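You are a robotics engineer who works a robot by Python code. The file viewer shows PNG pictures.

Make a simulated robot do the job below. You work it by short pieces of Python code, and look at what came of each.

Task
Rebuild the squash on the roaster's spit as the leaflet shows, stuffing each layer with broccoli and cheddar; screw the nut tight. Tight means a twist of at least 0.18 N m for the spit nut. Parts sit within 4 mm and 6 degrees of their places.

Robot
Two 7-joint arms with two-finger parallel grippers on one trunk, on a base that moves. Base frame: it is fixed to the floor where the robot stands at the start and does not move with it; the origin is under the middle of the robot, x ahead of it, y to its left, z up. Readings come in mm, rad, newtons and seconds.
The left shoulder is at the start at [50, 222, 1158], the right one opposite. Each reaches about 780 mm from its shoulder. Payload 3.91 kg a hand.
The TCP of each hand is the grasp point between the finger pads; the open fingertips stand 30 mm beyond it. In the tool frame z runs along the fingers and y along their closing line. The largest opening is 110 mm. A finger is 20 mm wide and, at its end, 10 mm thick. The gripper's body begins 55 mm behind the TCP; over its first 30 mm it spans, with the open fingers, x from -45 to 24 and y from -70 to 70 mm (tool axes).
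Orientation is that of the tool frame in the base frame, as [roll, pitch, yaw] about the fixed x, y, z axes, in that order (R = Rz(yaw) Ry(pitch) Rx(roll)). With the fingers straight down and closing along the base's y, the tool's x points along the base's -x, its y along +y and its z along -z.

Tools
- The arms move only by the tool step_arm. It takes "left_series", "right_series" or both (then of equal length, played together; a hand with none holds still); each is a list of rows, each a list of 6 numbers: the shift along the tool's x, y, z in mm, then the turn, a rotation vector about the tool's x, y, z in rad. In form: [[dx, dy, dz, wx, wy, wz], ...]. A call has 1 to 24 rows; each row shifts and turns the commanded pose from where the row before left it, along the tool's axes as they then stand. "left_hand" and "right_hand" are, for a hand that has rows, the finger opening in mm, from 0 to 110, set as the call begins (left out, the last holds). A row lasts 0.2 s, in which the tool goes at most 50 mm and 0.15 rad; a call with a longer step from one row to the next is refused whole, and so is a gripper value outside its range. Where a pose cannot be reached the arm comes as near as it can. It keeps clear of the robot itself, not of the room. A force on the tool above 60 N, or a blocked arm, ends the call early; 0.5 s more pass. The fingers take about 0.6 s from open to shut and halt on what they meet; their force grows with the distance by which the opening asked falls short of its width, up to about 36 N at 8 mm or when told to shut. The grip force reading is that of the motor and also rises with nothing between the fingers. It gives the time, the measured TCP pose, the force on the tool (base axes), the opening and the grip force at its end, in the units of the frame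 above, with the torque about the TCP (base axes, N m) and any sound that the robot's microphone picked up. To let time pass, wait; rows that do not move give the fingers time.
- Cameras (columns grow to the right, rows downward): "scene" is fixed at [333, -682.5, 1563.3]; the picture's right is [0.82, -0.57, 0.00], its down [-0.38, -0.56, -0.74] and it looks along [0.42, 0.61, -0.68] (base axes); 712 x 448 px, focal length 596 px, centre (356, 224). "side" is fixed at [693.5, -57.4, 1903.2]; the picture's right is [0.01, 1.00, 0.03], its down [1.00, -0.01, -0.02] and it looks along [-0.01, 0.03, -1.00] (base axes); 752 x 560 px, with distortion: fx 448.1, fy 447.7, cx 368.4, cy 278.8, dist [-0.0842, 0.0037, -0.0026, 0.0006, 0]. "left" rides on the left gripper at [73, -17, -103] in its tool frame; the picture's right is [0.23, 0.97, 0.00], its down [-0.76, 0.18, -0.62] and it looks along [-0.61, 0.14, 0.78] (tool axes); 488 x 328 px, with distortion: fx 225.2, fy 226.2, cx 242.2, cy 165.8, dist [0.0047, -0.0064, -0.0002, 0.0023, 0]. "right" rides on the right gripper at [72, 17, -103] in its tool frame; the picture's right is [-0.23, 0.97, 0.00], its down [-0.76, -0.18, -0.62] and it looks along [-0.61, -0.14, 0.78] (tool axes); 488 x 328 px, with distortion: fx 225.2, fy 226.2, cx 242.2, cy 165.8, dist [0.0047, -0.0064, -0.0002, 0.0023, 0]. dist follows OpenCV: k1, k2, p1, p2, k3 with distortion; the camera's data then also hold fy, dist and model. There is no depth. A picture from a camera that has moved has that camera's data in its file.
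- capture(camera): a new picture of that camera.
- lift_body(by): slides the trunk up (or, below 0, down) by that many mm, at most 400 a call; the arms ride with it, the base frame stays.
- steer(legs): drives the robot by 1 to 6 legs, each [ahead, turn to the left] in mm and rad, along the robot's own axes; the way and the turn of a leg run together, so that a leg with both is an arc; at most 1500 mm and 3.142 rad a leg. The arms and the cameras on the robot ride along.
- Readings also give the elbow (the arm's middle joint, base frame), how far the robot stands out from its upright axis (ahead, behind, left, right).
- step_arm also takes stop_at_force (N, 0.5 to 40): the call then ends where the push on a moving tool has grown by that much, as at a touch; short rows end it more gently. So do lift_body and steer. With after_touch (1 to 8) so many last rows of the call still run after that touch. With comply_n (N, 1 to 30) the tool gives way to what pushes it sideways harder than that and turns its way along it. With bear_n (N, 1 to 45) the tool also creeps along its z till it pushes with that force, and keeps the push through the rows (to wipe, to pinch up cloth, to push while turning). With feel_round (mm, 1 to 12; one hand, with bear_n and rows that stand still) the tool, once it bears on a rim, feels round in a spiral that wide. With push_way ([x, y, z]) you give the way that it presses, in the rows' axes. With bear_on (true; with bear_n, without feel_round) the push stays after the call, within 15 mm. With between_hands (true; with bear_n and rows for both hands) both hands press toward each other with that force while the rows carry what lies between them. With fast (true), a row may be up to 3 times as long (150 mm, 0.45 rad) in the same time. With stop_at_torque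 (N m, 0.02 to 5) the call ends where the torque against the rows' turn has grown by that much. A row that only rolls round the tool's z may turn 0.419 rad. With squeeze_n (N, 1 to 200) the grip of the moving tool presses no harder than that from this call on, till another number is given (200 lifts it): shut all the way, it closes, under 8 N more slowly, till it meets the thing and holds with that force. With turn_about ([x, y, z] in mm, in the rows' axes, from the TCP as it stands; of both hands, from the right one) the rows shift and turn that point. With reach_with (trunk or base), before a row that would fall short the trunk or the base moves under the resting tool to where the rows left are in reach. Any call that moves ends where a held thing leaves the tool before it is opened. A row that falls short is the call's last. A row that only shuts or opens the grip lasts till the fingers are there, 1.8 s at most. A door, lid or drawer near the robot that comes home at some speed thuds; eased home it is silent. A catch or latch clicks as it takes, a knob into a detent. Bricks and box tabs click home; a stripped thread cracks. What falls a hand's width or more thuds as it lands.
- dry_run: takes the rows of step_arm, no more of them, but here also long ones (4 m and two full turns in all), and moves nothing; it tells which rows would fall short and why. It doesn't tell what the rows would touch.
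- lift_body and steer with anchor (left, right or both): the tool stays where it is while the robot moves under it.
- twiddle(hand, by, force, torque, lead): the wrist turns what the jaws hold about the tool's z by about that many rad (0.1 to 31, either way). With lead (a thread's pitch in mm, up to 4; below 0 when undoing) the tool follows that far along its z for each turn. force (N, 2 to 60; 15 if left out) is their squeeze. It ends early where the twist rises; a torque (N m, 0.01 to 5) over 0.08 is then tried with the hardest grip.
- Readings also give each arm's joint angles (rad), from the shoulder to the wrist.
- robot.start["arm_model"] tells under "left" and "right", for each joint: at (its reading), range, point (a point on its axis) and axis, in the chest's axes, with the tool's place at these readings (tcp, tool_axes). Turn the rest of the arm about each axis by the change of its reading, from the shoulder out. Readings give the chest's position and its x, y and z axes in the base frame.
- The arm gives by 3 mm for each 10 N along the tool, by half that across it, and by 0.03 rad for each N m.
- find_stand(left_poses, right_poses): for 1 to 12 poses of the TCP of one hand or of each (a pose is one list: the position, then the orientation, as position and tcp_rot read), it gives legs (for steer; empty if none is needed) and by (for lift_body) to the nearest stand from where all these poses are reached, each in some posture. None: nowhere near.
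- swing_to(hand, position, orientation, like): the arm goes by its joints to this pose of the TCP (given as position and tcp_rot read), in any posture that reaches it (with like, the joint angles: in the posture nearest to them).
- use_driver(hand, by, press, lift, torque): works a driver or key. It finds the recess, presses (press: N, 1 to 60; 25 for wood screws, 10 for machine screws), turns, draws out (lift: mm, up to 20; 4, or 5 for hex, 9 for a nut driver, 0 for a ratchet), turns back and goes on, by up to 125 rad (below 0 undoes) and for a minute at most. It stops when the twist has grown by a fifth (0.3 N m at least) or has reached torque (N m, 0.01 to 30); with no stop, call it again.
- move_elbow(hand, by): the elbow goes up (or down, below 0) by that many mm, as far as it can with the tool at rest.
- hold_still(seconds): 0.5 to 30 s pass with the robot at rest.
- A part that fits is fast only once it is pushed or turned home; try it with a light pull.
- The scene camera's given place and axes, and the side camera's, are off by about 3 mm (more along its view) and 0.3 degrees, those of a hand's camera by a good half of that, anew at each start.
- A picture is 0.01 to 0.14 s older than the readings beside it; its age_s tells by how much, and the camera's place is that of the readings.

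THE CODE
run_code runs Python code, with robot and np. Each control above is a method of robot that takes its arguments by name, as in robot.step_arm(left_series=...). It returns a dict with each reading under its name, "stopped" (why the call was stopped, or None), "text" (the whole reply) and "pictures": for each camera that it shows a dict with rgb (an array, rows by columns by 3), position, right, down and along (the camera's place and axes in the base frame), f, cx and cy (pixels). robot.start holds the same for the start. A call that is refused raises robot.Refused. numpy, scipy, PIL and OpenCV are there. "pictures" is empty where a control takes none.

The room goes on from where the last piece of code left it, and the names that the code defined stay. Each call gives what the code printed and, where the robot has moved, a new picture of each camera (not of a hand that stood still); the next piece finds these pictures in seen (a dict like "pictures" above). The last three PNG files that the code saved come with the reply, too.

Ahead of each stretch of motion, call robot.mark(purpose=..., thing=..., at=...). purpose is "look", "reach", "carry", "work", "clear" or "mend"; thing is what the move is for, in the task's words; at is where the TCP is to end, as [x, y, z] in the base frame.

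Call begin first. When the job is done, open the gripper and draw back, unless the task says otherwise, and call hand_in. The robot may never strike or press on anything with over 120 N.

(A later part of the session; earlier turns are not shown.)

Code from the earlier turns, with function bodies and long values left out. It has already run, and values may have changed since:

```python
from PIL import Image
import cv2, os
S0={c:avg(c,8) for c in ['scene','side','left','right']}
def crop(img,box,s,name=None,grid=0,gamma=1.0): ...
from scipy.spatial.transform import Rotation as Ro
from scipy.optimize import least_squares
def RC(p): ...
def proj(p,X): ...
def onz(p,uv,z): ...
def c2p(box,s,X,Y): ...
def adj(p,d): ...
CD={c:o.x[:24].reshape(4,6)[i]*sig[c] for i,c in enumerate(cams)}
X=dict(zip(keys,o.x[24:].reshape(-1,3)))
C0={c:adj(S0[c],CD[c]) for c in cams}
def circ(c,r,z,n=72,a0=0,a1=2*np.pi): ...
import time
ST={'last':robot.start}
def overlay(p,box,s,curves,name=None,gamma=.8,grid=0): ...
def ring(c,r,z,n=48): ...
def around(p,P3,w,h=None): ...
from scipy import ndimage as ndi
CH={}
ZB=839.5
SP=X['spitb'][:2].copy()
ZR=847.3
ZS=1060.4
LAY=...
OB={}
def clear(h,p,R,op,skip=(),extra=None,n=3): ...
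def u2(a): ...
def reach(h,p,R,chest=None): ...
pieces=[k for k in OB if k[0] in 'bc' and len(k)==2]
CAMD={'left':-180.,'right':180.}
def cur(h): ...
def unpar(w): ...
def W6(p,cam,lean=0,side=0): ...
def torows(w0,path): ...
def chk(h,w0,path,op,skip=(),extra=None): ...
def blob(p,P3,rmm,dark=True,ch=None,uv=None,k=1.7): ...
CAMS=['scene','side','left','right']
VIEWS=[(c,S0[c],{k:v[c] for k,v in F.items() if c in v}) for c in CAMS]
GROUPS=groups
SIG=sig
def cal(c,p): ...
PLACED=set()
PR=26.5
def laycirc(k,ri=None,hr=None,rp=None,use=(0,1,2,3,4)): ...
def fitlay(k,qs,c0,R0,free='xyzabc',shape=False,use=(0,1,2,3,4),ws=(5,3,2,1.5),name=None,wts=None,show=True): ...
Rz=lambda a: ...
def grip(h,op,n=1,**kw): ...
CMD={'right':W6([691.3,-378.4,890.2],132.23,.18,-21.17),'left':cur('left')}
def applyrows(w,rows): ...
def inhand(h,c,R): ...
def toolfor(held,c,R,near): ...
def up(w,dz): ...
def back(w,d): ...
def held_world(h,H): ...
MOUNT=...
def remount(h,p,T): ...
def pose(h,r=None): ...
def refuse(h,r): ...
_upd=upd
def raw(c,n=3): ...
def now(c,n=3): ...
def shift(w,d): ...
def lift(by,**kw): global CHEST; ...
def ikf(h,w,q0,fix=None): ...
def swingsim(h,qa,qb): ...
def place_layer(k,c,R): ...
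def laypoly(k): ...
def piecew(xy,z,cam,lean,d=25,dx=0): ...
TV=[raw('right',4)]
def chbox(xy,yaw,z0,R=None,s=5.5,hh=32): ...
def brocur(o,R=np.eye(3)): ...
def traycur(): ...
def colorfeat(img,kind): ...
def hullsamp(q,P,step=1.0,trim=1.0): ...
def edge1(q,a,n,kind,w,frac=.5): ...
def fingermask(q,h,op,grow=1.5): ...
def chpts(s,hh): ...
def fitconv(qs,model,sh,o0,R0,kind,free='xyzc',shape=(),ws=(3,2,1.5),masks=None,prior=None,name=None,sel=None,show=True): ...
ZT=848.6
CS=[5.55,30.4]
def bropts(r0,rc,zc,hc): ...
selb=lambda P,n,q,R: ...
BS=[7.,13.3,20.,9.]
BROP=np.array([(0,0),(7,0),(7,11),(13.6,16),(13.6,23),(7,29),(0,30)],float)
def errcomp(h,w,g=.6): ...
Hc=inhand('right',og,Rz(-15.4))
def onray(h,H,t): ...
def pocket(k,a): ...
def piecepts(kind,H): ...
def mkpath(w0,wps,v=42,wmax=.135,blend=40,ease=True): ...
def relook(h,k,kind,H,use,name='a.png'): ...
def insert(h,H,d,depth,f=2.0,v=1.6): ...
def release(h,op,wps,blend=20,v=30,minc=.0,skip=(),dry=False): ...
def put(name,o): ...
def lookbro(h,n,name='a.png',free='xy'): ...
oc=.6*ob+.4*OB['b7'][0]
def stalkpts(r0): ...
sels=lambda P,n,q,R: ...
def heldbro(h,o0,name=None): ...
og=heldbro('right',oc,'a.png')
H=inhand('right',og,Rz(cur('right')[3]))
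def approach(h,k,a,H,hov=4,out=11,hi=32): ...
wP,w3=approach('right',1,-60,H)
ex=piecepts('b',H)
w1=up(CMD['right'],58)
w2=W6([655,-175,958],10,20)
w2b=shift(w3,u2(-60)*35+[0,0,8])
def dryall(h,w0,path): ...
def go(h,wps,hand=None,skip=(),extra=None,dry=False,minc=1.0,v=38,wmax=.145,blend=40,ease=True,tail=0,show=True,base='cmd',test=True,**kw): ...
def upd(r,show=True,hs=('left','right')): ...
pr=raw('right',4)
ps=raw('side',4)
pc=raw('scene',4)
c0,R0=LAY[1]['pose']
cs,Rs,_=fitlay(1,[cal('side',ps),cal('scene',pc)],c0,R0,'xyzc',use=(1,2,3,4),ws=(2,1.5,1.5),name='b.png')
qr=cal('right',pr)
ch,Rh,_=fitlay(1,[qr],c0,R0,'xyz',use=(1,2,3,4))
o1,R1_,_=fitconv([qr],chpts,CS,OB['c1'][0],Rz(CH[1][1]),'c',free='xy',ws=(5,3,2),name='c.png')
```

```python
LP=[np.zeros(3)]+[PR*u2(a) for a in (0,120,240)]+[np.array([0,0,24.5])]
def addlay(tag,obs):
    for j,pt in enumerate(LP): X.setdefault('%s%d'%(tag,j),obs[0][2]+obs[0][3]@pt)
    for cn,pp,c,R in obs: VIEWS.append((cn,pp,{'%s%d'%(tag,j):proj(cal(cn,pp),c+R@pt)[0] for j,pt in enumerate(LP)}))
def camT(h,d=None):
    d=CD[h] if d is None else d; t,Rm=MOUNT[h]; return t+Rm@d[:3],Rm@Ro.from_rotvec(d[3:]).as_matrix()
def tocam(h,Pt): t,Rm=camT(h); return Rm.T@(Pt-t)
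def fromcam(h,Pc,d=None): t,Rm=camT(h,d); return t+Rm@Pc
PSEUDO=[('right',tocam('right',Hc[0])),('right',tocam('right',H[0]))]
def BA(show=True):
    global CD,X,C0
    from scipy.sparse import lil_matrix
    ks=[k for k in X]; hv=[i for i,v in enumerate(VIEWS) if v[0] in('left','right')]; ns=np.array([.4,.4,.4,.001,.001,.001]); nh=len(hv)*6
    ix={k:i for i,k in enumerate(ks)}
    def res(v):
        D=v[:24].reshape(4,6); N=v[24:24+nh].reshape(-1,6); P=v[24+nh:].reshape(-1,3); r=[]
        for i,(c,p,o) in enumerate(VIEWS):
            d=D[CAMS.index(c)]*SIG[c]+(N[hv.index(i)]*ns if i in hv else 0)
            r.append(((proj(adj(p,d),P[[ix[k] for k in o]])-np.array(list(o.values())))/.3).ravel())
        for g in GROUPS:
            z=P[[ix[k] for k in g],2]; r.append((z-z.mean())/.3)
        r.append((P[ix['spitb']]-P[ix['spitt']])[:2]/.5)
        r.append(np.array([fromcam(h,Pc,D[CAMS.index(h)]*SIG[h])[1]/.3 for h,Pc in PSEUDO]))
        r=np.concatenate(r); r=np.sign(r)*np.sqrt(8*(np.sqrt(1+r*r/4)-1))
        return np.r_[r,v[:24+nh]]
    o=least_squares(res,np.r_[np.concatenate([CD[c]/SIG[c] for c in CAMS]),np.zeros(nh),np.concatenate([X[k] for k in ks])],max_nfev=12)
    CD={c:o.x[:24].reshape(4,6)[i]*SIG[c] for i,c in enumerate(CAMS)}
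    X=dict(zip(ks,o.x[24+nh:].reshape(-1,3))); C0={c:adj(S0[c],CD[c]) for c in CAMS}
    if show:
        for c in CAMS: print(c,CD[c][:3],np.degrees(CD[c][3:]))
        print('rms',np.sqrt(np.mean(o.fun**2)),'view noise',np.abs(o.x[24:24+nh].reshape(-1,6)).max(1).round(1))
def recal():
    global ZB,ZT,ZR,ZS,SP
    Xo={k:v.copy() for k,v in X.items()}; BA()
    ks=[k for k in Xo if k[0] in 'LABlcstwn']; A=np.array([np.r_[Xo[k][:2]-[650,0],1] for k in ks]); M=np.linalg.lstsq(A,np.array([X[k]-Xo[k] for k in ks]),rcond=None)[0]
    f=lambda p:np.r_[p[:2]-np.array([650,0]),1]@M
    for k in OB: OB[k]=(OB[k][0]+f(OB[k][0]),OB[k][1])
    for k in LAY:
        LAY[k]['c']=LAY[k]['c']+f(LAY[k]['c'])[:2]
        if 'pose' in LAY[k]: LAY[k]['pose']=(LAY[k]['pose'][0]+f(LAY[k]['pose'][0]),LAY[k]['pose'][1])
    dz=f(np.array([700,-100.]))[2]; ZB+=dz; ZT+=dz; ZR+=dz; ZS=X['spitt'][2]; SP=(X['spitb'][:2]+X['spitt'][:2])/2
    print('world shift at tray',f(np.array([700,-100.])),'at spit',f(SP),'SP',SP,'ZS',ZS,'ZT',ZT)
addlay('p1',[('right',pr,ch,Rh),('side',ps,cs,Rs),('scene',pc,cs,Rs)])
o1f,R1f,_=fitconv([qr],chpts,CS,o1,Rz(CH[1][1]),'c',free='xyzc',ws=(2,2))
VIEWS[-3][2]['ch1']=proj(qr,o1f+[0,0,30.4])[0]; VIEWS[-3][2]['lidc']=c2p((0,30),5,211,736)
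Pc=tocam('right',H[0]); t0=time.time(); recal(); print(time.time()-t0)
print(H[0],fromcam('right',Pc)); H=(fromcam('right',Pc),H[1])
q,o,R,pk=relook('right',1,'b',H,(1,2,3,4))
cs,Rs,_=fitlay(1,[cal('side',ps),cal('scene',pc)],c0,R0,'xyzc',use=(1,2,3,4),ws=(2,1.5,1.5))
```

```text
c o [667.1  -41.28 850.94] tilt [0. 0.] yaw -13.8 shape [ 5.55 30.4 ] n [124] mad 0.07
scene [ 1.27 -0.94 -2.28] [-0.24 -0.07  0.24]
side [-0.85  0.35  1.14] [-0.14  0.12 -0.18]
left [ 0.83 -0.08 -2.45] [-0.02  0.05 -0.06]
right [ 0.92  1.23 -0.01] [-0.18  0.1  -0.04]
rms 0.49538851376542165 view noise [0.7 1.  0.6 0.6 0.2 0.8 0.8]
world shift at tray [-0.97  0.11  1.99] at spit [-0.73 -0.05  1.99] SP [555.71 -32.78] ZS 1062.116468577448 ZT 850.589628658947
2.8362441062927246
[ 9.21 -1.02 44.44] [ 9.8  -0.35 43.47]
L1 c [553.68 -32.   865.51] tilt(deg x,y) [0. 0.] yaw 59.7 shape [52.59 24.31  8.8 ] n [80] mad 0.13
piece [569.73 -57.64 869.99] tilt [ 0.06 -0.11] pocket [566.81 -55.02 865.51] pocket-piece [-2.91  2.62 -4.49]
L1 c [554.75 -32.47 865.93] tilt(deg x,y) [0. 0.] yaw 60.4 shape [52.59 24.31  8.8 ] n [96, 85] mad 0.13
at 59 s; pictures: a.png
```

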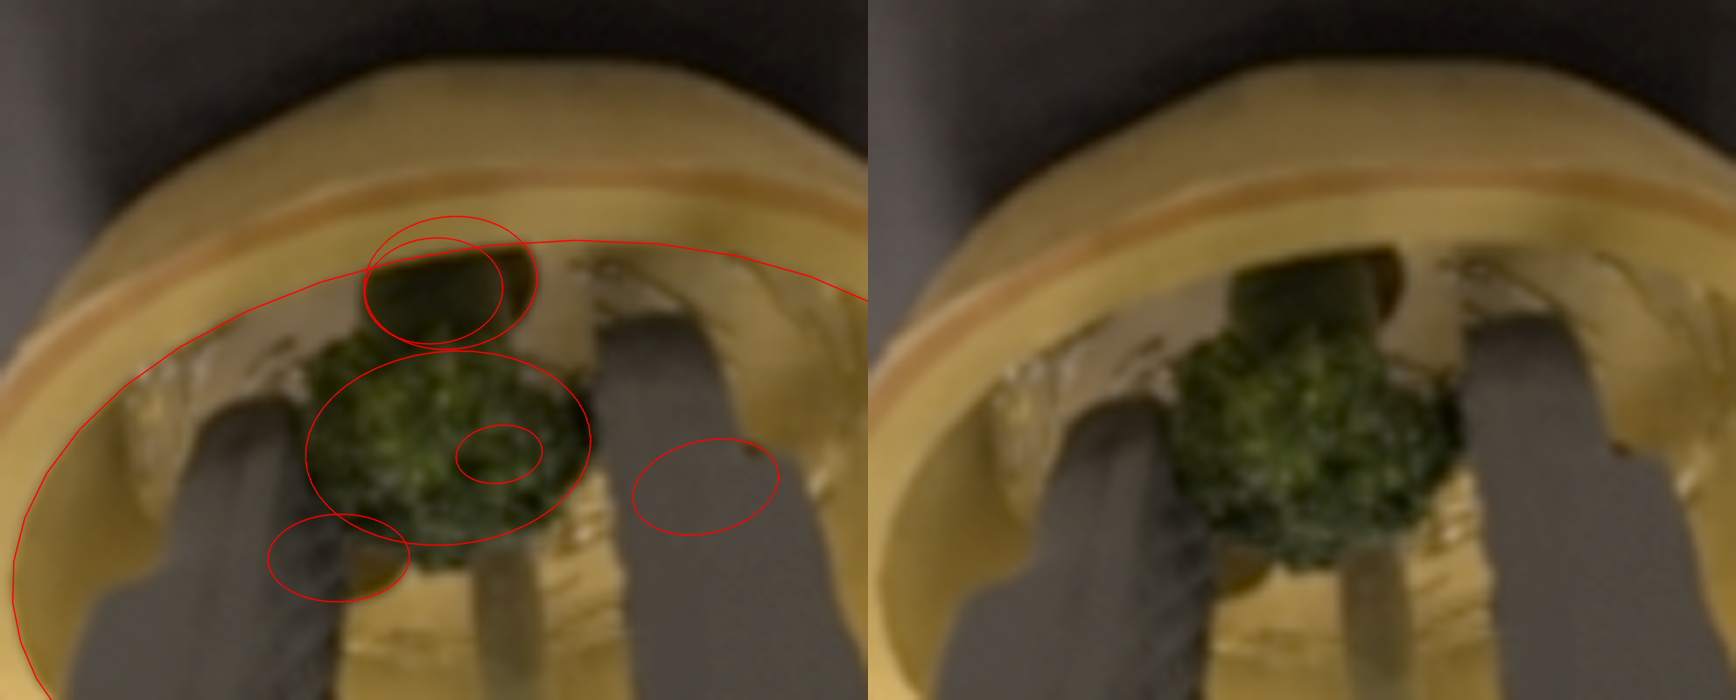

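```python
H=(np.array([9.9,-.35,42.6]),H[1])
LAY[1]['pose']=(np.array([554.7,-32.3,866.0]),Rz(60.2)); place_layer(1,*LAY[1]['pose'])
o,R=held_world('right',H); d=pk-o; d[:2]+=u2(-60)[:2]*.4; print(d)
def insert(h,H,d,depth,f=2.0,v=1.6):
    w1=shift(CMD[h],[d[0],d[1],min(0,d[2]+2.5)]); w2=shift(CMD[h],[d[0],d[1],d[2]-depth]); p0=mkpath(CMD[h],[w1],2.5,ease=False); path=np.vstack([p0,mkpath(w1,[w2],v,ease=False)])
    rows=torows(CMD[h],path); r=upd(robot.step_arm(**{h+'_series':rows},stop_at_force=f),True,(h,))
    CMD[h]=cur(h) if r['stopped'] else applyrows(CMD[h],rows)
    return r
r=insert('right',H,d,12)
q,o,R,pk=relook('right',1,'b',H,(4,))
```

```text
[-2.91  2.61 -5.26]
right pose [568.7  -59.47 899.65 -59.62  20.    -0.01] F [0.7, -0.2, 0.4] T [-0.03, 0.04, 0.04] op 26.2 gf 8.5 q [ 1.48  0.6  -1.71  1.8  -1.39  1.2   2.17] elb [483.0, -375.3, 1128.7]
t 62.0 stopped: stopped in row 12 (right hand): the force on the tool changed by as much as was asked; the commanded pose now lies on the row's line, as far along as the tool got chest [176.8, 0.5, 1152.1]
  > right joints allow a turn about the tool's z of: [0.873, -5.061]
  > stopped in row 12 (right hand): the force on the tool changed by as much as was asked; the commanded pose now lies on the row's line, as far along as the tool got
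L1 c [555.76 -40.69 871.39] tilt(deg x,y) [0. 0.] yaw 82.5 shape [52.59 24.31  8.8 ] n [1] mad 0.0
piece [566.33 -54.75 856.24] tilt [ 0.05 -0.13] pocket [576.79 -56.81 871.39] pocket-piece [10.46 -2.06 15.15]
at 62 s; pictures: scene, right, side, a.png
```

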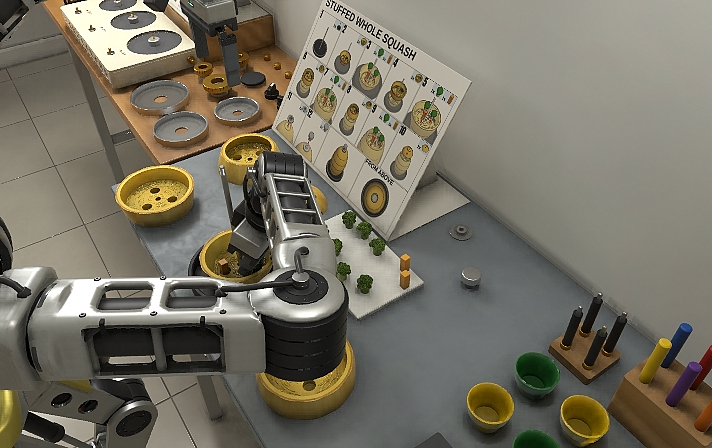

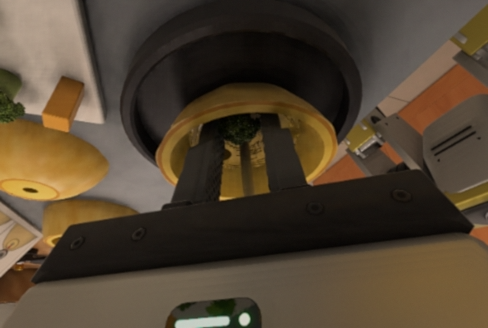

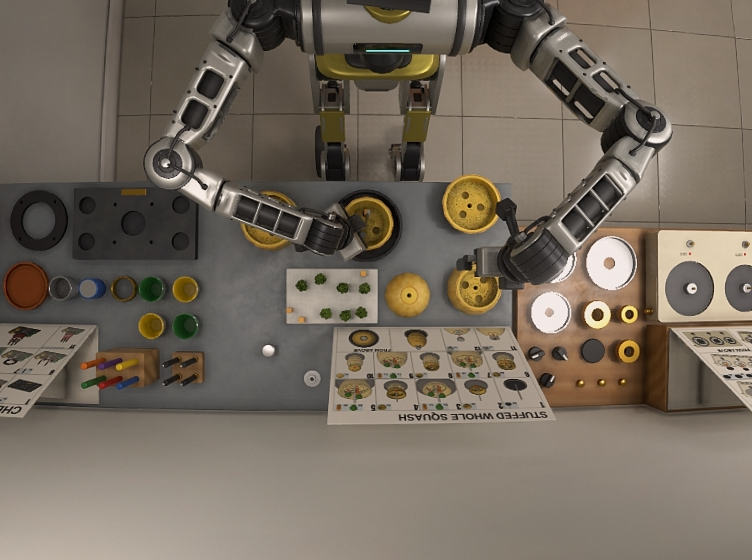

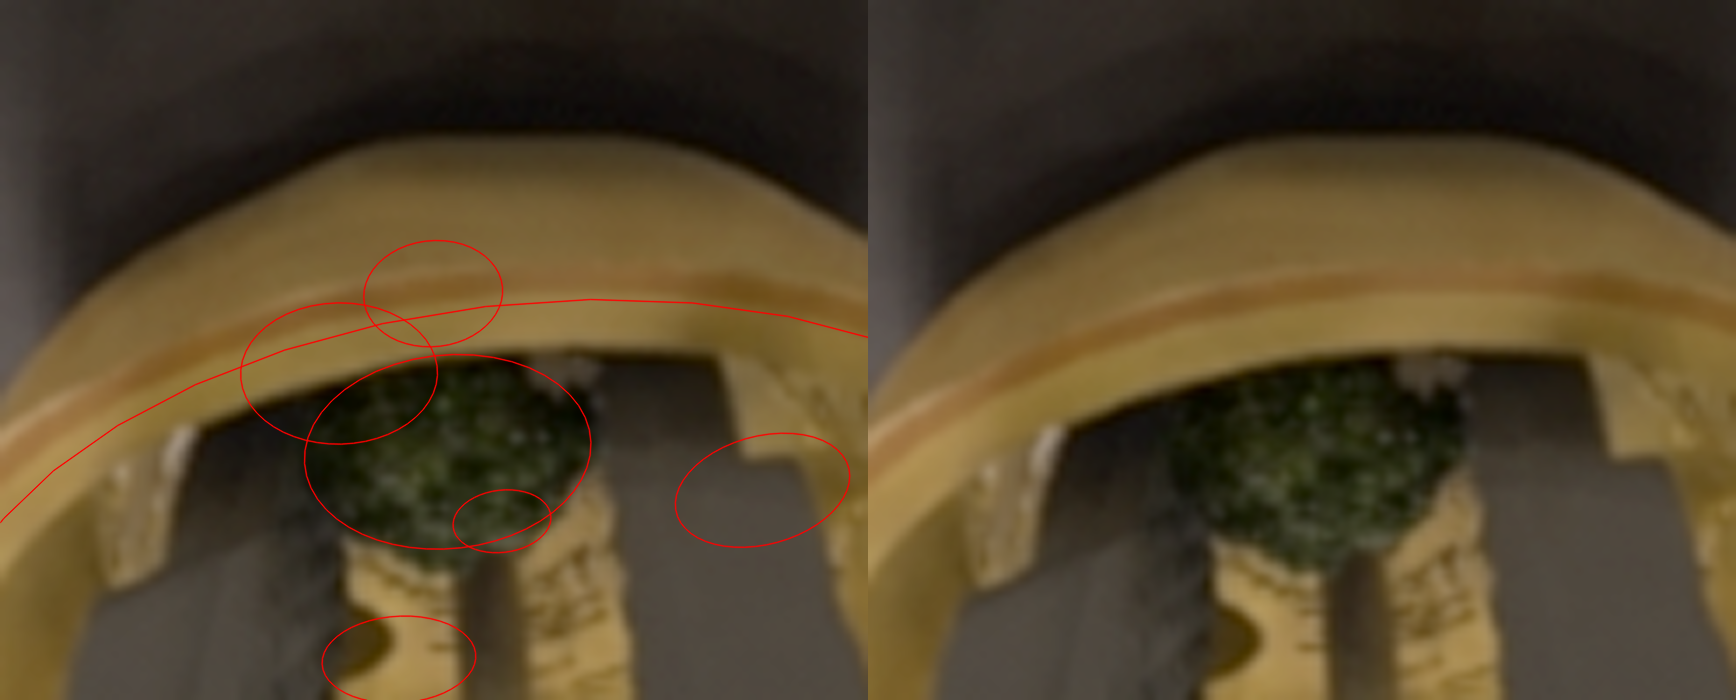

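```python
put('b7',o)
w1=back(CMD['right'],48); w2=W6([660,-255,975],-75,20)
robot.mark(purpose='clear',thing='broccoli',at=list(w2[:3]))
print(dryall('right',CMD['right'],mkpath(CMD['right'],[w1,w2])))
r=release('right',32,[w1,w2],blend=22,minc=-.5)
qs=now('side',6); qc=now('scene',6)
C=brocur(OB['b7p'][0])+chbox(OB['c2p'][0][:2],0,OB['c2p'][0][2],None,5.55,30.4)
Image.fromarray(np.hstack([cv2.resize(overlay(q_,around(q_,np.r_[SP,880],w_),s_,C),(700,700)) for q_,w_,s_ in[(qs,30,12),(qc,45,8)]])).save('a.png')
cs,Rs,_=fitlay(1,[qs,qc],*LAY[1]['pose'],'xyzc',use=(1,2,3,4),ws=(2,1.5,1.5))
```

```text
every row is in reach
release clearance [('b7p', (2.1, 0)), ('L1', (4.3, 0)), ('spit', (6.9, 0)), ('c2p', (21.9, 0)), ('arm', (47.0, 0))]
right pose [ 660.88 -256.    975.11  -74.96   20.23   -0.05] F [-0.2, -0.7, 0.3] T [0.02, 0.0, 0.0] op 31.6 gf 0.0 q [ 1.59  0.94 -1.59  1.47 -1.22  1.47  1.83] elb [420.3, -451.9, 1156.6]
t 65.3 stopped: None chest [176.9, 0.6, 1152.2]
  > right joints allow a turn about the tool's z of: [1.222, -4.887]
L1 c [554.64 -32.8  865.7 ] tilt(deg x,y) [0. 0.] yaw 59.9 shape [52.59 24.31  8.8 ] n [128, 128] mad 0.15
at 65 s; pictures: scene, right, side, a.png
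```

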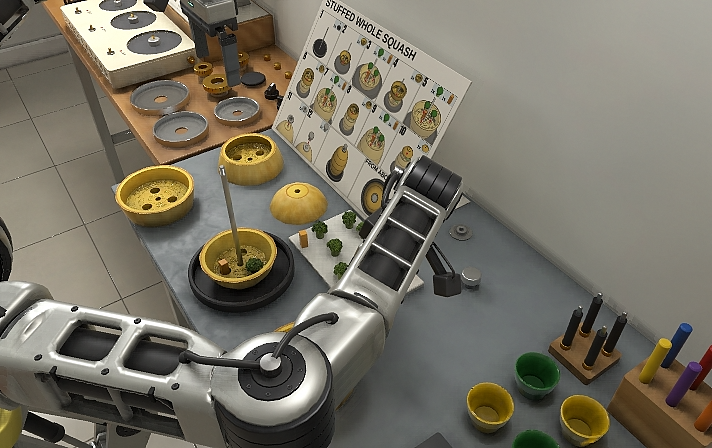

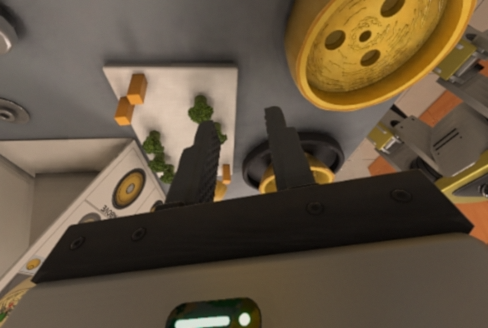

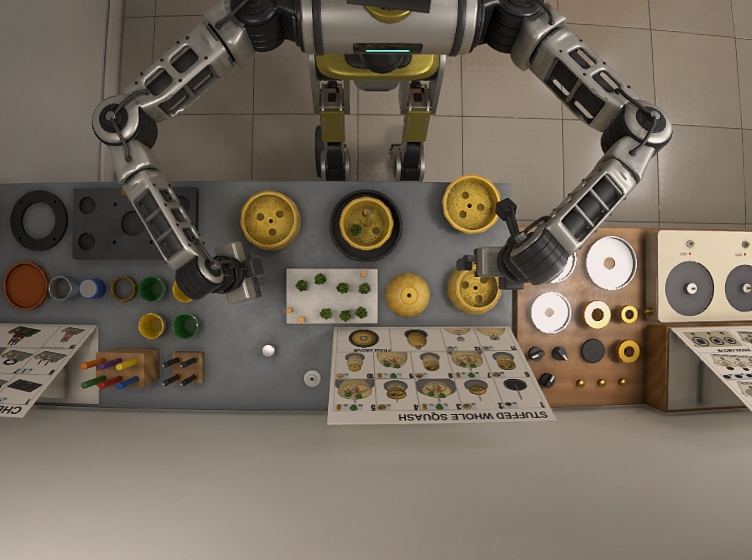

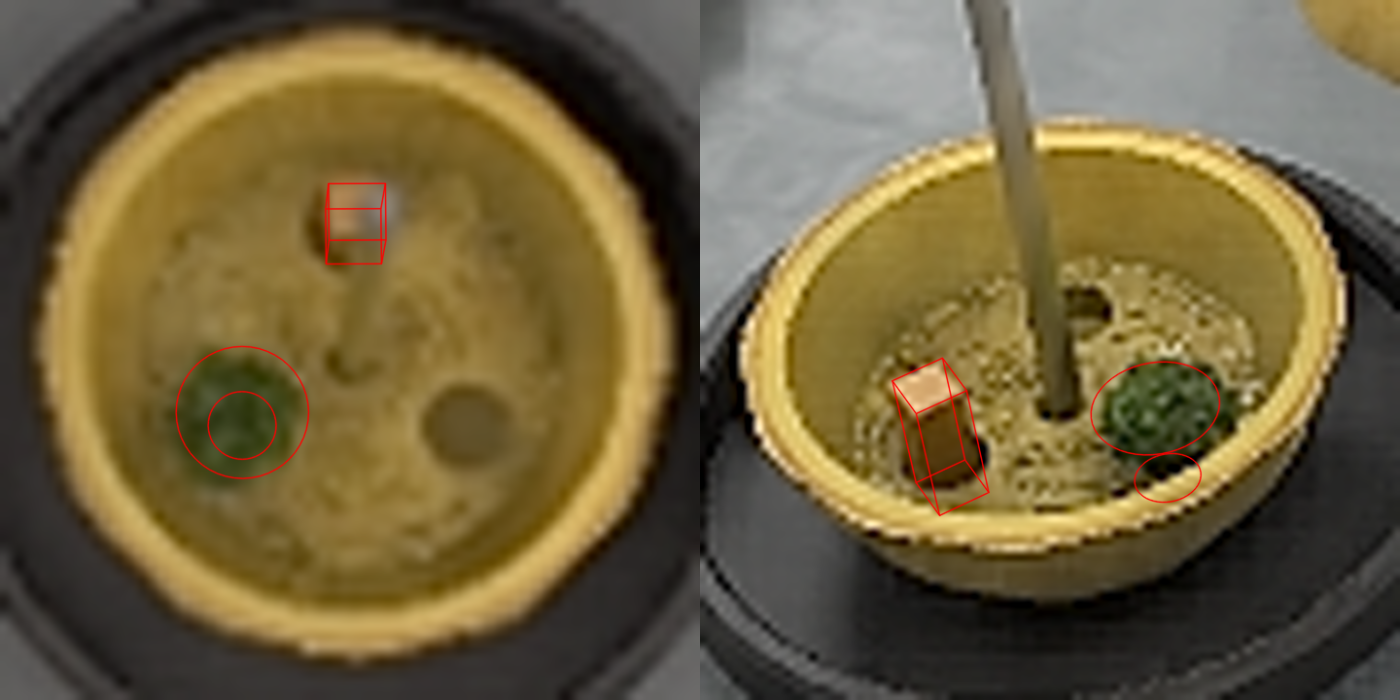

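```python
def greenmask(q,thr=None):
    I=q['rgb'].astype(float); return (I[...,1]-I[...,0])/(I.sum(-1)+30)*300
def crownc(q,P3,rmm=13):
    uv=proj(q,P3)[0]; rp=rmm*q['f']/((np.array(P3)-q['position'])@RC(q))[2]; w=int(rp*1.6+3); x0,y0=int(round(uv[0]))-w,int(round(uv[1]))-w; S=6
    I=cv2.resize(q['rgb'][y0:y0+2*w+1,x0:x0+2*w+1].astype(np.float32),None,fx=S,fy=S,interpolation=cv2.INTER_LINEAR)
    yy,xx=np.mgrid[:I.shape[0],:I.shape[1]]; U=(xx+.5)/S-.5+x0; V=(yy+.5)/S-.5+y0; rr=np.hypot(U-uv[0],V-uv[1])
    g=I[...,0]; fg=np.median(g[rr<rp*.6]); bg=np.median(g[(rr>rp*1.25)&(rr<rp*1.6)])
    lab,n=ndi.label(ndi.binary_opening(g<(fg+bg)/2,iterations=4)); m=ndi.binary_fill_holes(lab==np.bincount(lab[(rr<rp*.5)&(lab>0)]).argmax())
    return np.array([U[m].mean(),V[m].mean()]),np.sqrt(m.sum()/np.pi)/S/rp*rmm
def checkbro(k,a,qs=None):
    qs=qs or now('side',6); c,R=LAY[k]['pose']; pk,b=pocket(k,a)
    uv,rr=crownc(qs,pk+[0,0,10]); p=onz(qs,uv,pk[2]+10); print('crown',p,'r',round(rr,1),'off pocket',(p-pk)[:2],'radial',(p-pk)@u2(b)); return p
LAY[1]['pose']=(cs,Rz(60.0)); place_layer(1,*LAY[1]['pose'])
checkbro(1,-60,qs)
for k in range(1,9):
    n='b%d'%k; o_=OB[n][0] if n in OB else np.array([736.4,-177.4,ZT]); uv,rr=crownc(C0['side'],o_+[0,0,20]); print(n,(onz(C0['side'],uv,ZT+20)-o_)[:2],round(rr,1))
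Image.fromarray(np.hstack([cv2.resize(crop(q_['rgb'],around(q_,pocket(1,-60)[0]+[0,0,8],w_),s_,gamma=.6),(700,700)) for q_,w_,s_ in[(qs,12,30),(qc,18,20)]])).save('a.png')
```

```text
crown [567.83 -57.3  875.7 ] r 13.0 off pocket [-0.06 -1.55] radial 1.3110101106740581
b1 [ 0.05 -0.24] 13.1
b2 [ 0.69 -6.93] 15.7
b3 [-0.63  0.8 ] 13.1
b4 [-0.43  0.38] 13.2
b5 [-0.44  0.83] 13.3
b6 [-0.03  0.07] 13.0
b7 [-0.05  0.26] 12.9
b8 [0.3  0.79] 13.3
at 65 s; pictures: a.png
```

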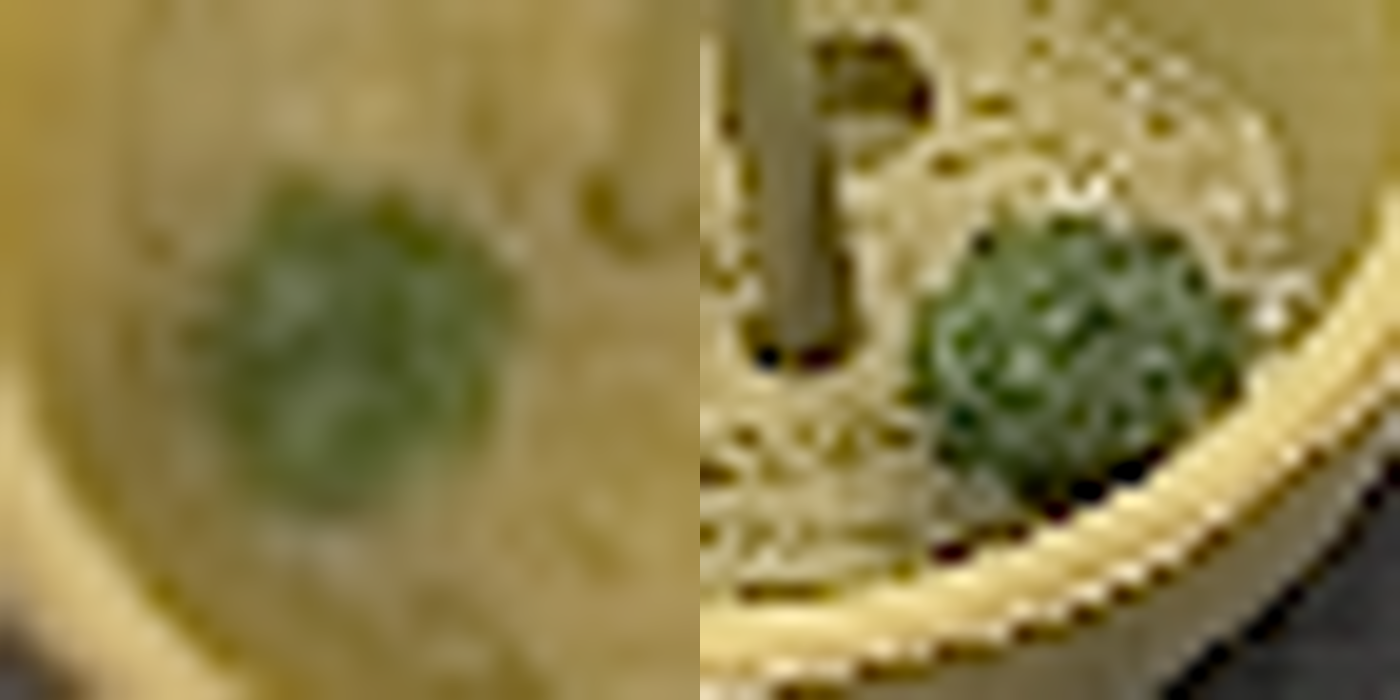

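```python
CMD['left']=cur('left'); CAMD['left']=-180
OB['b7p']=(np.r_[567.6,-56.6,856],BROP)
wG=piecew(OB['b4'][0][:2],ZT+21,80,20,dx=1); wH=up(wG,22); w3=up(wG,62); w3[1]+=6
w1=W6([680,40,1010],40,12)
print(clear('left',*unpar(wG),35,('b4',)),reach('left',*unpar(wG)))
robot.mark(purpose='reach',thing='broccoli',at=list(wG[:3]))
r=go('left',[w1,w3,wH],hand=35,blend=[60,25])
ob=lookbro('left','b4')
overlay(now('left'),(100,0,400,170),5,traycur(),'b.png',gamma=.7)
```

```text
[('tray', 13.2), ('b3', 18.5), ('c1', 20.7)] 547.6280676155922
36 rows; clearance [('b4', (12.5, 35)), ('b3', (25.1, 35)), ('c1', (29.4, 35)), ('b1', (32.9, 35)), ('tray', (73.2, 32))]
left pose [701.3  -82.28 918.08  79.93  19.99  -0.19] F [0.6, 0.7, -1.1] T [0.0, 0.02, 0.0] op 34.9 gf 0.0 q [ 1.6  -0.04 -1.86  0.9  -1.08  1.13  2.21] elb [523.7, 191.3, 1154.6]
t 73.4 stopped: None chest [176.9, 0.5, 1151.8]
  > left joints allow a turn about the tool's z of: [5.236, -0.873]
   to goal [-1.03 -1.54  0.65 -0.07 -0.01 -0.19]  to cmd [-1.03 -1.54  0.65 -0.07 -0.01 -0.19]
b o [699.31 -88.07 850.59] tilt [0. 0.] yaw 0.0 shape [ 7.  13.3 20.   9. ] n [34] mad 0.49
  vs model [-1.69  0.17  0.  ]
at 73 s; pictures: scene, left, side, a.png, b.png
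```

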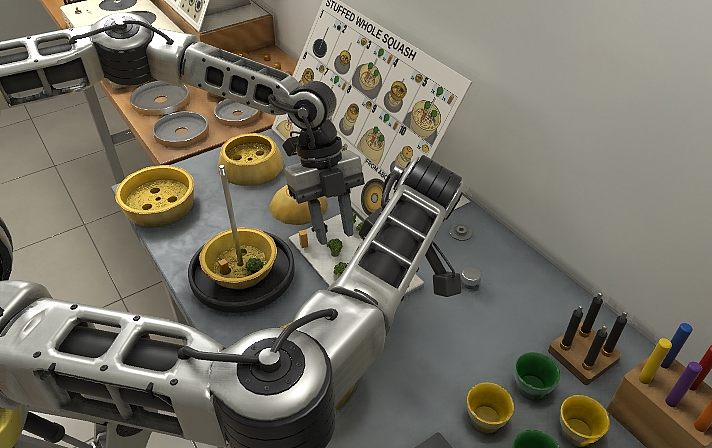

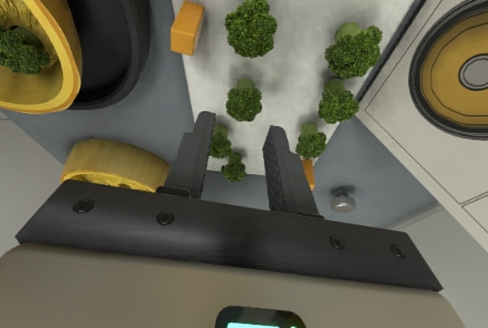

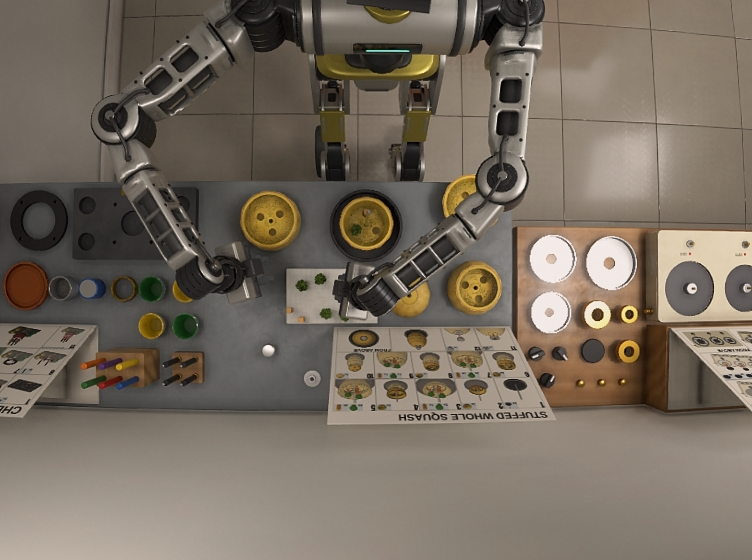

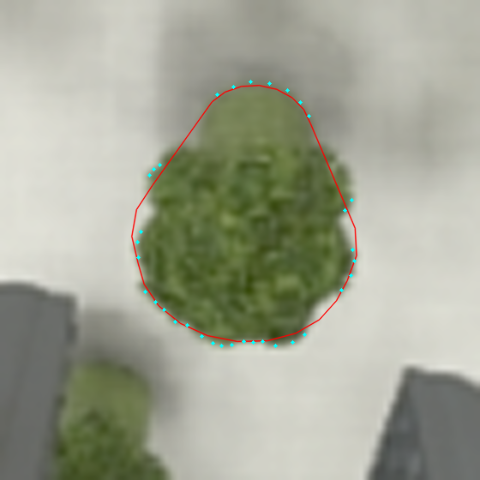

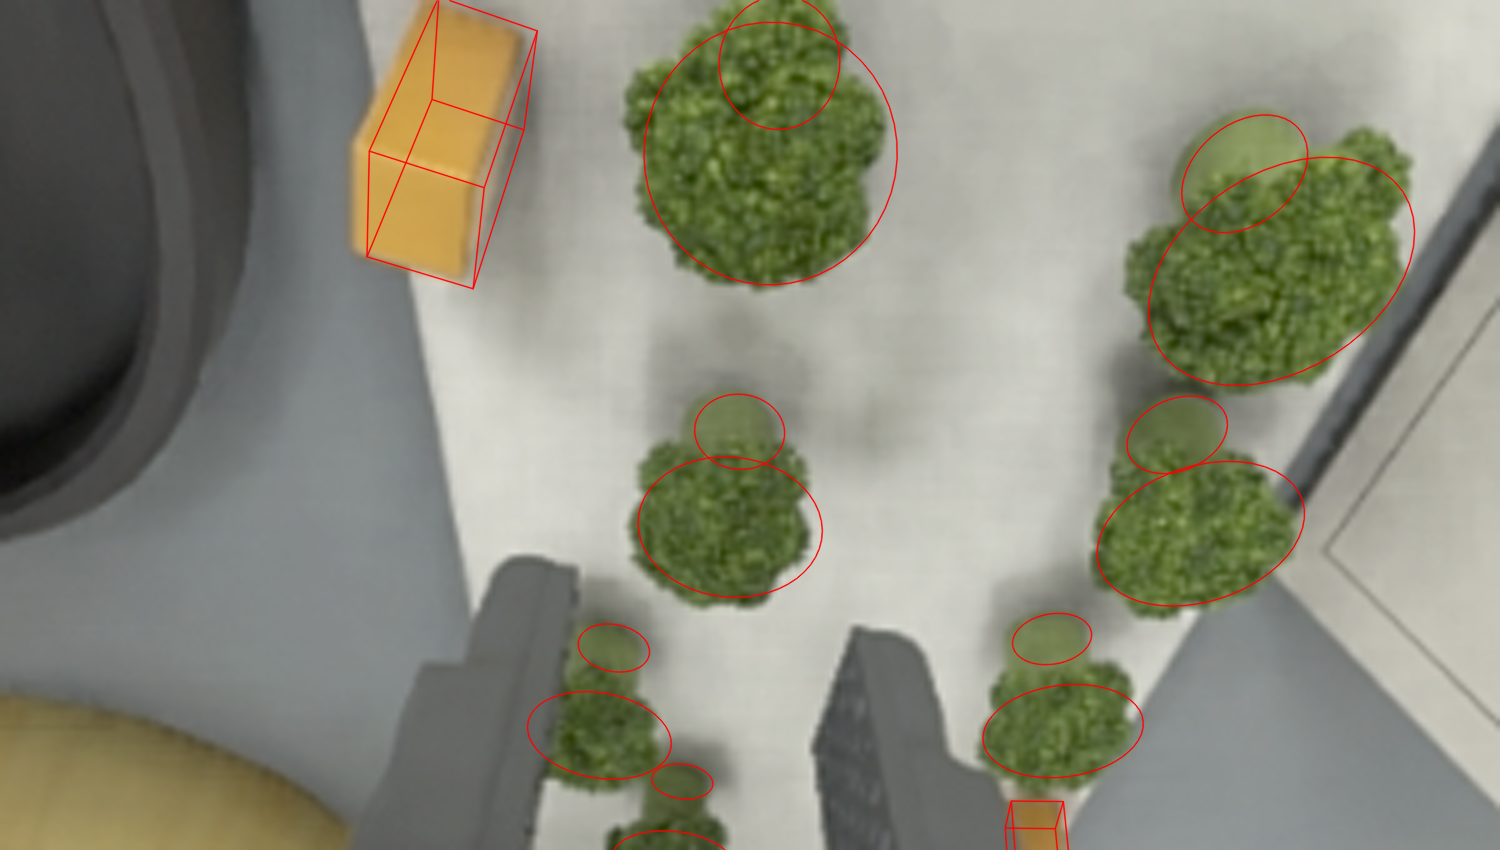

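```python
def stalkuv(q,o):
    o2,_,_=fitconv([q],stalkpts,[7.],o,np.eye(3),'b',free='xy',sel=sels,ws=(3,2,1.5),show=False); return proj(q,o2)[0]
def chuv(q,k,o=None):
    o2,_,_=fitconv([q],chpts,CS,OB['c%d'%k][0] if o is None else o,Rz(CH[k][1]),'c',free='xyz' if q['f']<300 else 'xy',ws=(4,2,1.5),show=False); return proj(q,o2+[0,0,30.4])[0]
pl=raw('left',4); ql=cal('left',pl)
for n in('b2','b3','b4','b5','b1'): X['s'+n]=OB[n][0].copy()
GROUPS.append(['sb1','sb2','sb3','sb4','sb5'])
VIEWS.append(('left',pl,{**{'s'+n:stalkuv(ql,OB[n][0]) for n in('b2','b3','b4','b5')},'ch1':chuv(ql,1)}))
for p_,ns in[(TV[0],('b2','b3','b4','b5')),(TV[1],('b1','b2','b3','b4'))]:
    q_=cal('right',p_); VIEWS.append(('right',p_,{**{'s'+n:stalkuv(q_,OB[n][0]) for n in ns},'ch2':chuv(q_,2,X['ch2']-[0,0,30.4])}))
VIEWS[0][2].update({'s'+n:stalkuv(C0['scene'],OB[n][0]) for n in('b1','b2','b3','b4','b5')})
VIEWS[0][2].update({'ch%d'%k:chuv(C0['scene'],k,X['ch%d'%k]-[0,0,30.4]) for k in(1,2)})
recal()
print({k:X[k] for k in X if k[:2] in('sb','ch')})
ob=lookbro('left','b4')
```

```text
scene [ 1.33 -0.98 -2.36] [-0.23 -0.1   0.22]
side [-1.01  0.13  0.83] [-0.14  0.13 -0.2 ]
left [ 1.97 -0.56 -2.67] [-0.04 -0.03 -0.09]
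right [0.93 1.29 0.08] [-0.14  0.11 -0.09]
rms 0.48212085229603124 view noise [0.6 0.9 1.  0.6 0.2 1.1 0.7 0.7 0.6 0.5]
world shift at tray [-0.31  0.26 -0.01] at spit [-0.34  0.19  0.01] SP [555.36 -32.7 ] ZS 1062.2306681649325 ZT 850.5746623731437
{'ch1': array([667.7 , -40.52, 880.51]), 'ch2': array([ 712.02, -131.93,  880.31]), 'ch3': array([ 750.34, -209.94,  880.46]), 'ch4': array([ 772.23, -182.87,  880.61]), 'sb2': array([758.07, -44.87, 849.98]), 'sb3': array([764.14, -82.  , 849.97]), 'sb4': array([700.59, -87.4 , 849.89]), 'sb5': array([ 759.43, -126.57,  849.79]), 'sb1': array([702.  , -36.69, 849.84])}
b o [700.12 -87.31 850.57] tilt [0. 0.] yaw 0.0 shape [ 7.  13.3 20.   9. ] n [35] mad 0.46
  vs model [-0.57  0.67  0.  ]
at 73 s; pictures: a.png
```

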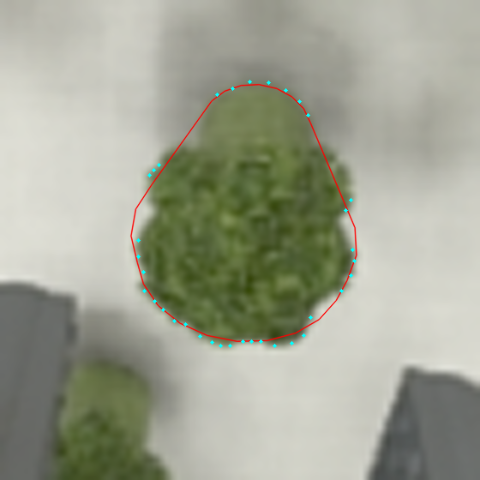

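```python
ZT=850.0
for n in list(OB):
    if n in pieces: OB[n]=(np.r_[X['s'+n][:2] if 's'+n in X else OB[n][0][:2],ZT],OB[n][1])
def pickbro(h,n,cam,lean,dx=1,zc=21):
    ob=lookbro(h,n,None); oc=.5*ob+.5*OB[n][0]
    wG=piecew(oc[:2],ZT+zc,cam,lean,dx=dx)
    r=go(h,[errcomp(h,wG)],v=9,skip=(n,))
    q0=now(h,3); fm=fingermask(q0,h,r[h+'_opening'])
    o0,_,_=fitconv([q0],stalkpts,[7.],oc,np.eye(3),'b',free='xy',sel=sels,ws=(3,2,1.5),masks=[fm])
    r=grip(h,0,squeeze_n=10)
    og=heldbro(h,o0); q1=now(h,3); bx=around(q1,og+[0,0,12],40)
    Image.fromarray(np.hstack([overlay(q0,bx,8,brocur(o0),gamma=.7),overlay(q1,bx,8,brocur(og),gamma=.7)])).save('a.png')
    Hc=inhand(h,og,Rz(cur(h)[3])); Hw=inhand(h,OB[n][0],Rz(cur(h)[3])); print('in hand by camera',Hc[0],'by world',Hw[0])
    del OB[n]; PLACED.add(n); return Hc,Hw
Hc,Hw=pickbro('left','b4',80,20)
```

```text
b o [700.13 -87.86 850.  ] tilt [0. 0.] yaw 0.0 shape [ 7.  13.3 20.   9. ] n [35] mad 0.46
  vs model [-0.46 -0.46  0.  ]
4 rows; clearance [('tray', (12.8, 3)), ('b3', (18.1, 3)), ('c1', (19.4, 3)), ('table', (22.3, 3)), ('b5', (27.3, 1))]
left pose [702.16 -79.55 895.52  79.91  19.92  -0.23] F [0.6, 0.5, -0.6] T [-0.01, -0.02, -0.01] op 34.9 gf 0.0 q [ 1.55 -0.04 -1.88  0.88 -1.1   1.1   2.19] elb [522.6, 189.6, 1141.8]
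t 74.7 stopped: None chest [176.8, 0.5, 1151.8]
  > left joints allow a turn about the tool's z of: [5.236, -0.873]
   to goal [-0.13 -0.33  1.08 -0.09 -0.08 -0.23]  to cmd [-0.13 -0.33  1.08 -0.09 -0.08 -0.23]
b o [700.63 -88.67 850.  ] tilt [0. 0.] yaw 0.0 shape [7.] n [21] mad 0.11
left pose [702.39 -80.05 895.45  79.89  20.22   0.05] F [-0.5, -0.7, 0.1] T [-0.03, 0.02, -0.02] op 24.2 gf 10.0 q [ 1.55 -0.04 -1.88  0.88 -1.09  1.1   2.19] elb [525.0, 193.7, 1139.4]
t 75.7 stopped: None chest [176.9, 0.5, 1151.8]
  > left joints allow a turn about the tool's z of: [5.236, -0.873]
b o [700.24 -90.01 850.  ] tilt [0. 0.] yaw 0.0 shape [ 7.  13.3 20.   9. ] n [19] mad 0.76
b o [700.46 -89.35 850.  ] tilt [0. 0.] yaw 0.0 shape [7.] n [21] mad 0.11
in hand by camera [ 6.8  -0.23 45.93] by world [ 8.62 -0.44 45.26]
at 76 s; pictures: scene, left, side, a.png
```

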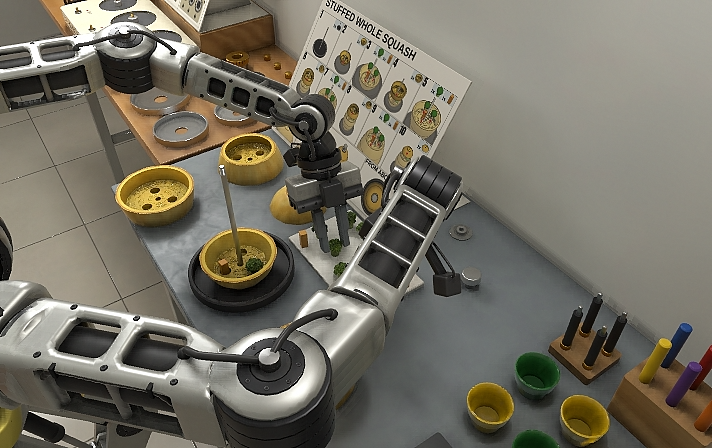

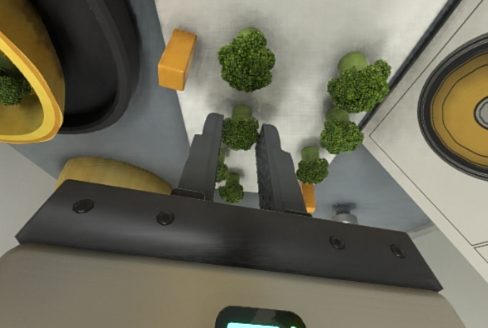

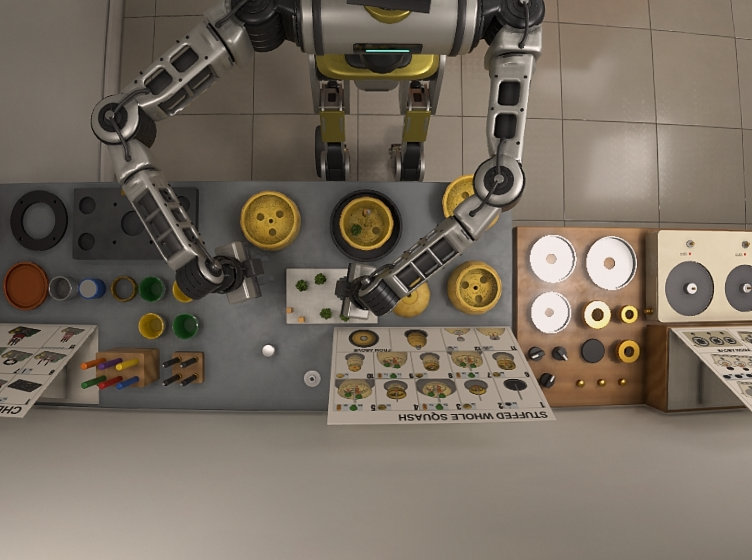

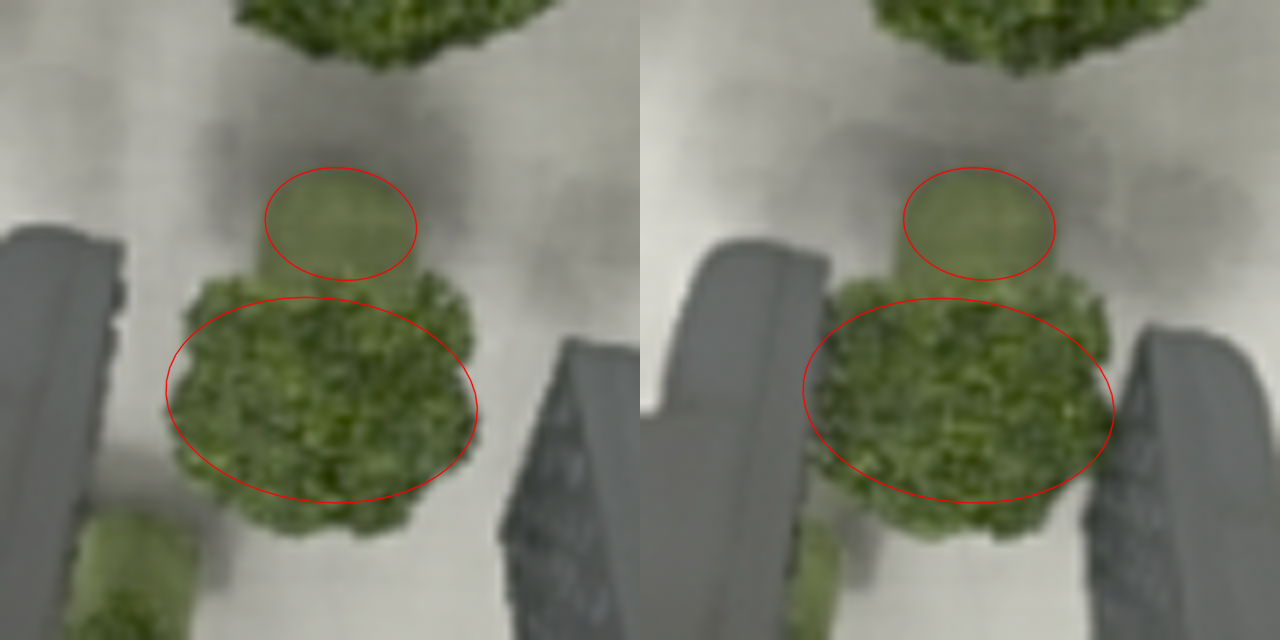

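```python
def blendH(h,Hc,Hw,wgt=.5):
    d=Hc[0]-camT(h)[0]; d/=np.linalg.norm(d); R=pose(h)[1]; u=R.T@u2(cur(h)[3])
    t=((Hw[0]-Hc[0])@u)/(d@u)*wgt; return Hc[0]+t*d,Hc[1]
H=blendH('left',Hc,Hw); print(H[0]); ex=piecepts('b',H)
wP,w3=approach('left',1,60,H)
w1=up(CMD['left'],58); w2=shift(w3,u2(60)*40+[10,-10,10]); w2[3]+=6
robot.mark(purpose='carry',thing='broccoli',at=list(wP[:3]-[0,0,14]))
r=go('left',[w1,w2,w3,wP],extra=ex,blend=[28,30,15],skip=('tray',),v=32)
q,o,R,pk=relook('left',1,'b',H,(1,2,3,4))
qs=now('side',4); qc=now('scene',4); c_,R_=LAY[1]['pose']
C=brocur(o,R)+[c_+ring(cc,rr,cc[2])@R_.T for cc,rr,n in laycirc(1)]
Image.fromarray(np.hstack([cv2.resize(overlay(q_,around(q_,o+[0,0,12],w_),s_,C),(700,700)) for q_,w_,s_ in[(qs,20,18),(qc,30,12)]])).save('b.png')
print(pocket(1,60))
```

```text
[ 7.37 -0.36 44.67]
12 rows; clearance [('L1', (4.0, 11)), ('spit', (7.9, 11)), ('b7p', (18.9, 11)), ('table', (19.6, 0)), ('roaster', (21.3, 11))]
left pose [572.78  -2.92 914.91  60.11  20.42  -0.18] F [0.2, 0.4, 0.4] T [-0.02, -0.03, 0.02] op 24.2 gf 9.7 q [ 1.72  0.36 -1.95  1.69 -1.17  1.    2.2 ] elb [511.6, 309.7, 1187.8]
t 78.6 stopped: None chest [177.0, -1.0, 1152.2]
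  > left joints allow a turn about the tool's z of: [5.236, -1.396]
   to goal [ 0.62 -0.44  0.74  0.11  0.2  -0.23]  to cmd [ 0.62 -0.44  0.74  0.11  0.2  -0.23]
L1 c [554.79 -32.4  866.14] tilt(deg x,y) [0. 0.] yaw 59.2 shape [52.59 24.31  8.8 ] n [82] mad 0.17
piece [568.26 -10.33 870.47] tilt [-0.1   0.28] pocket [568.35  -9.63 866.14] pocket-piece [ 0.08  0.7  -4.33]
(array([567.55,  -9.67, 865.71]), np.float64(59.99999999999999))
at 79 s; pictures: scene, left, side, a.png, b.png
```

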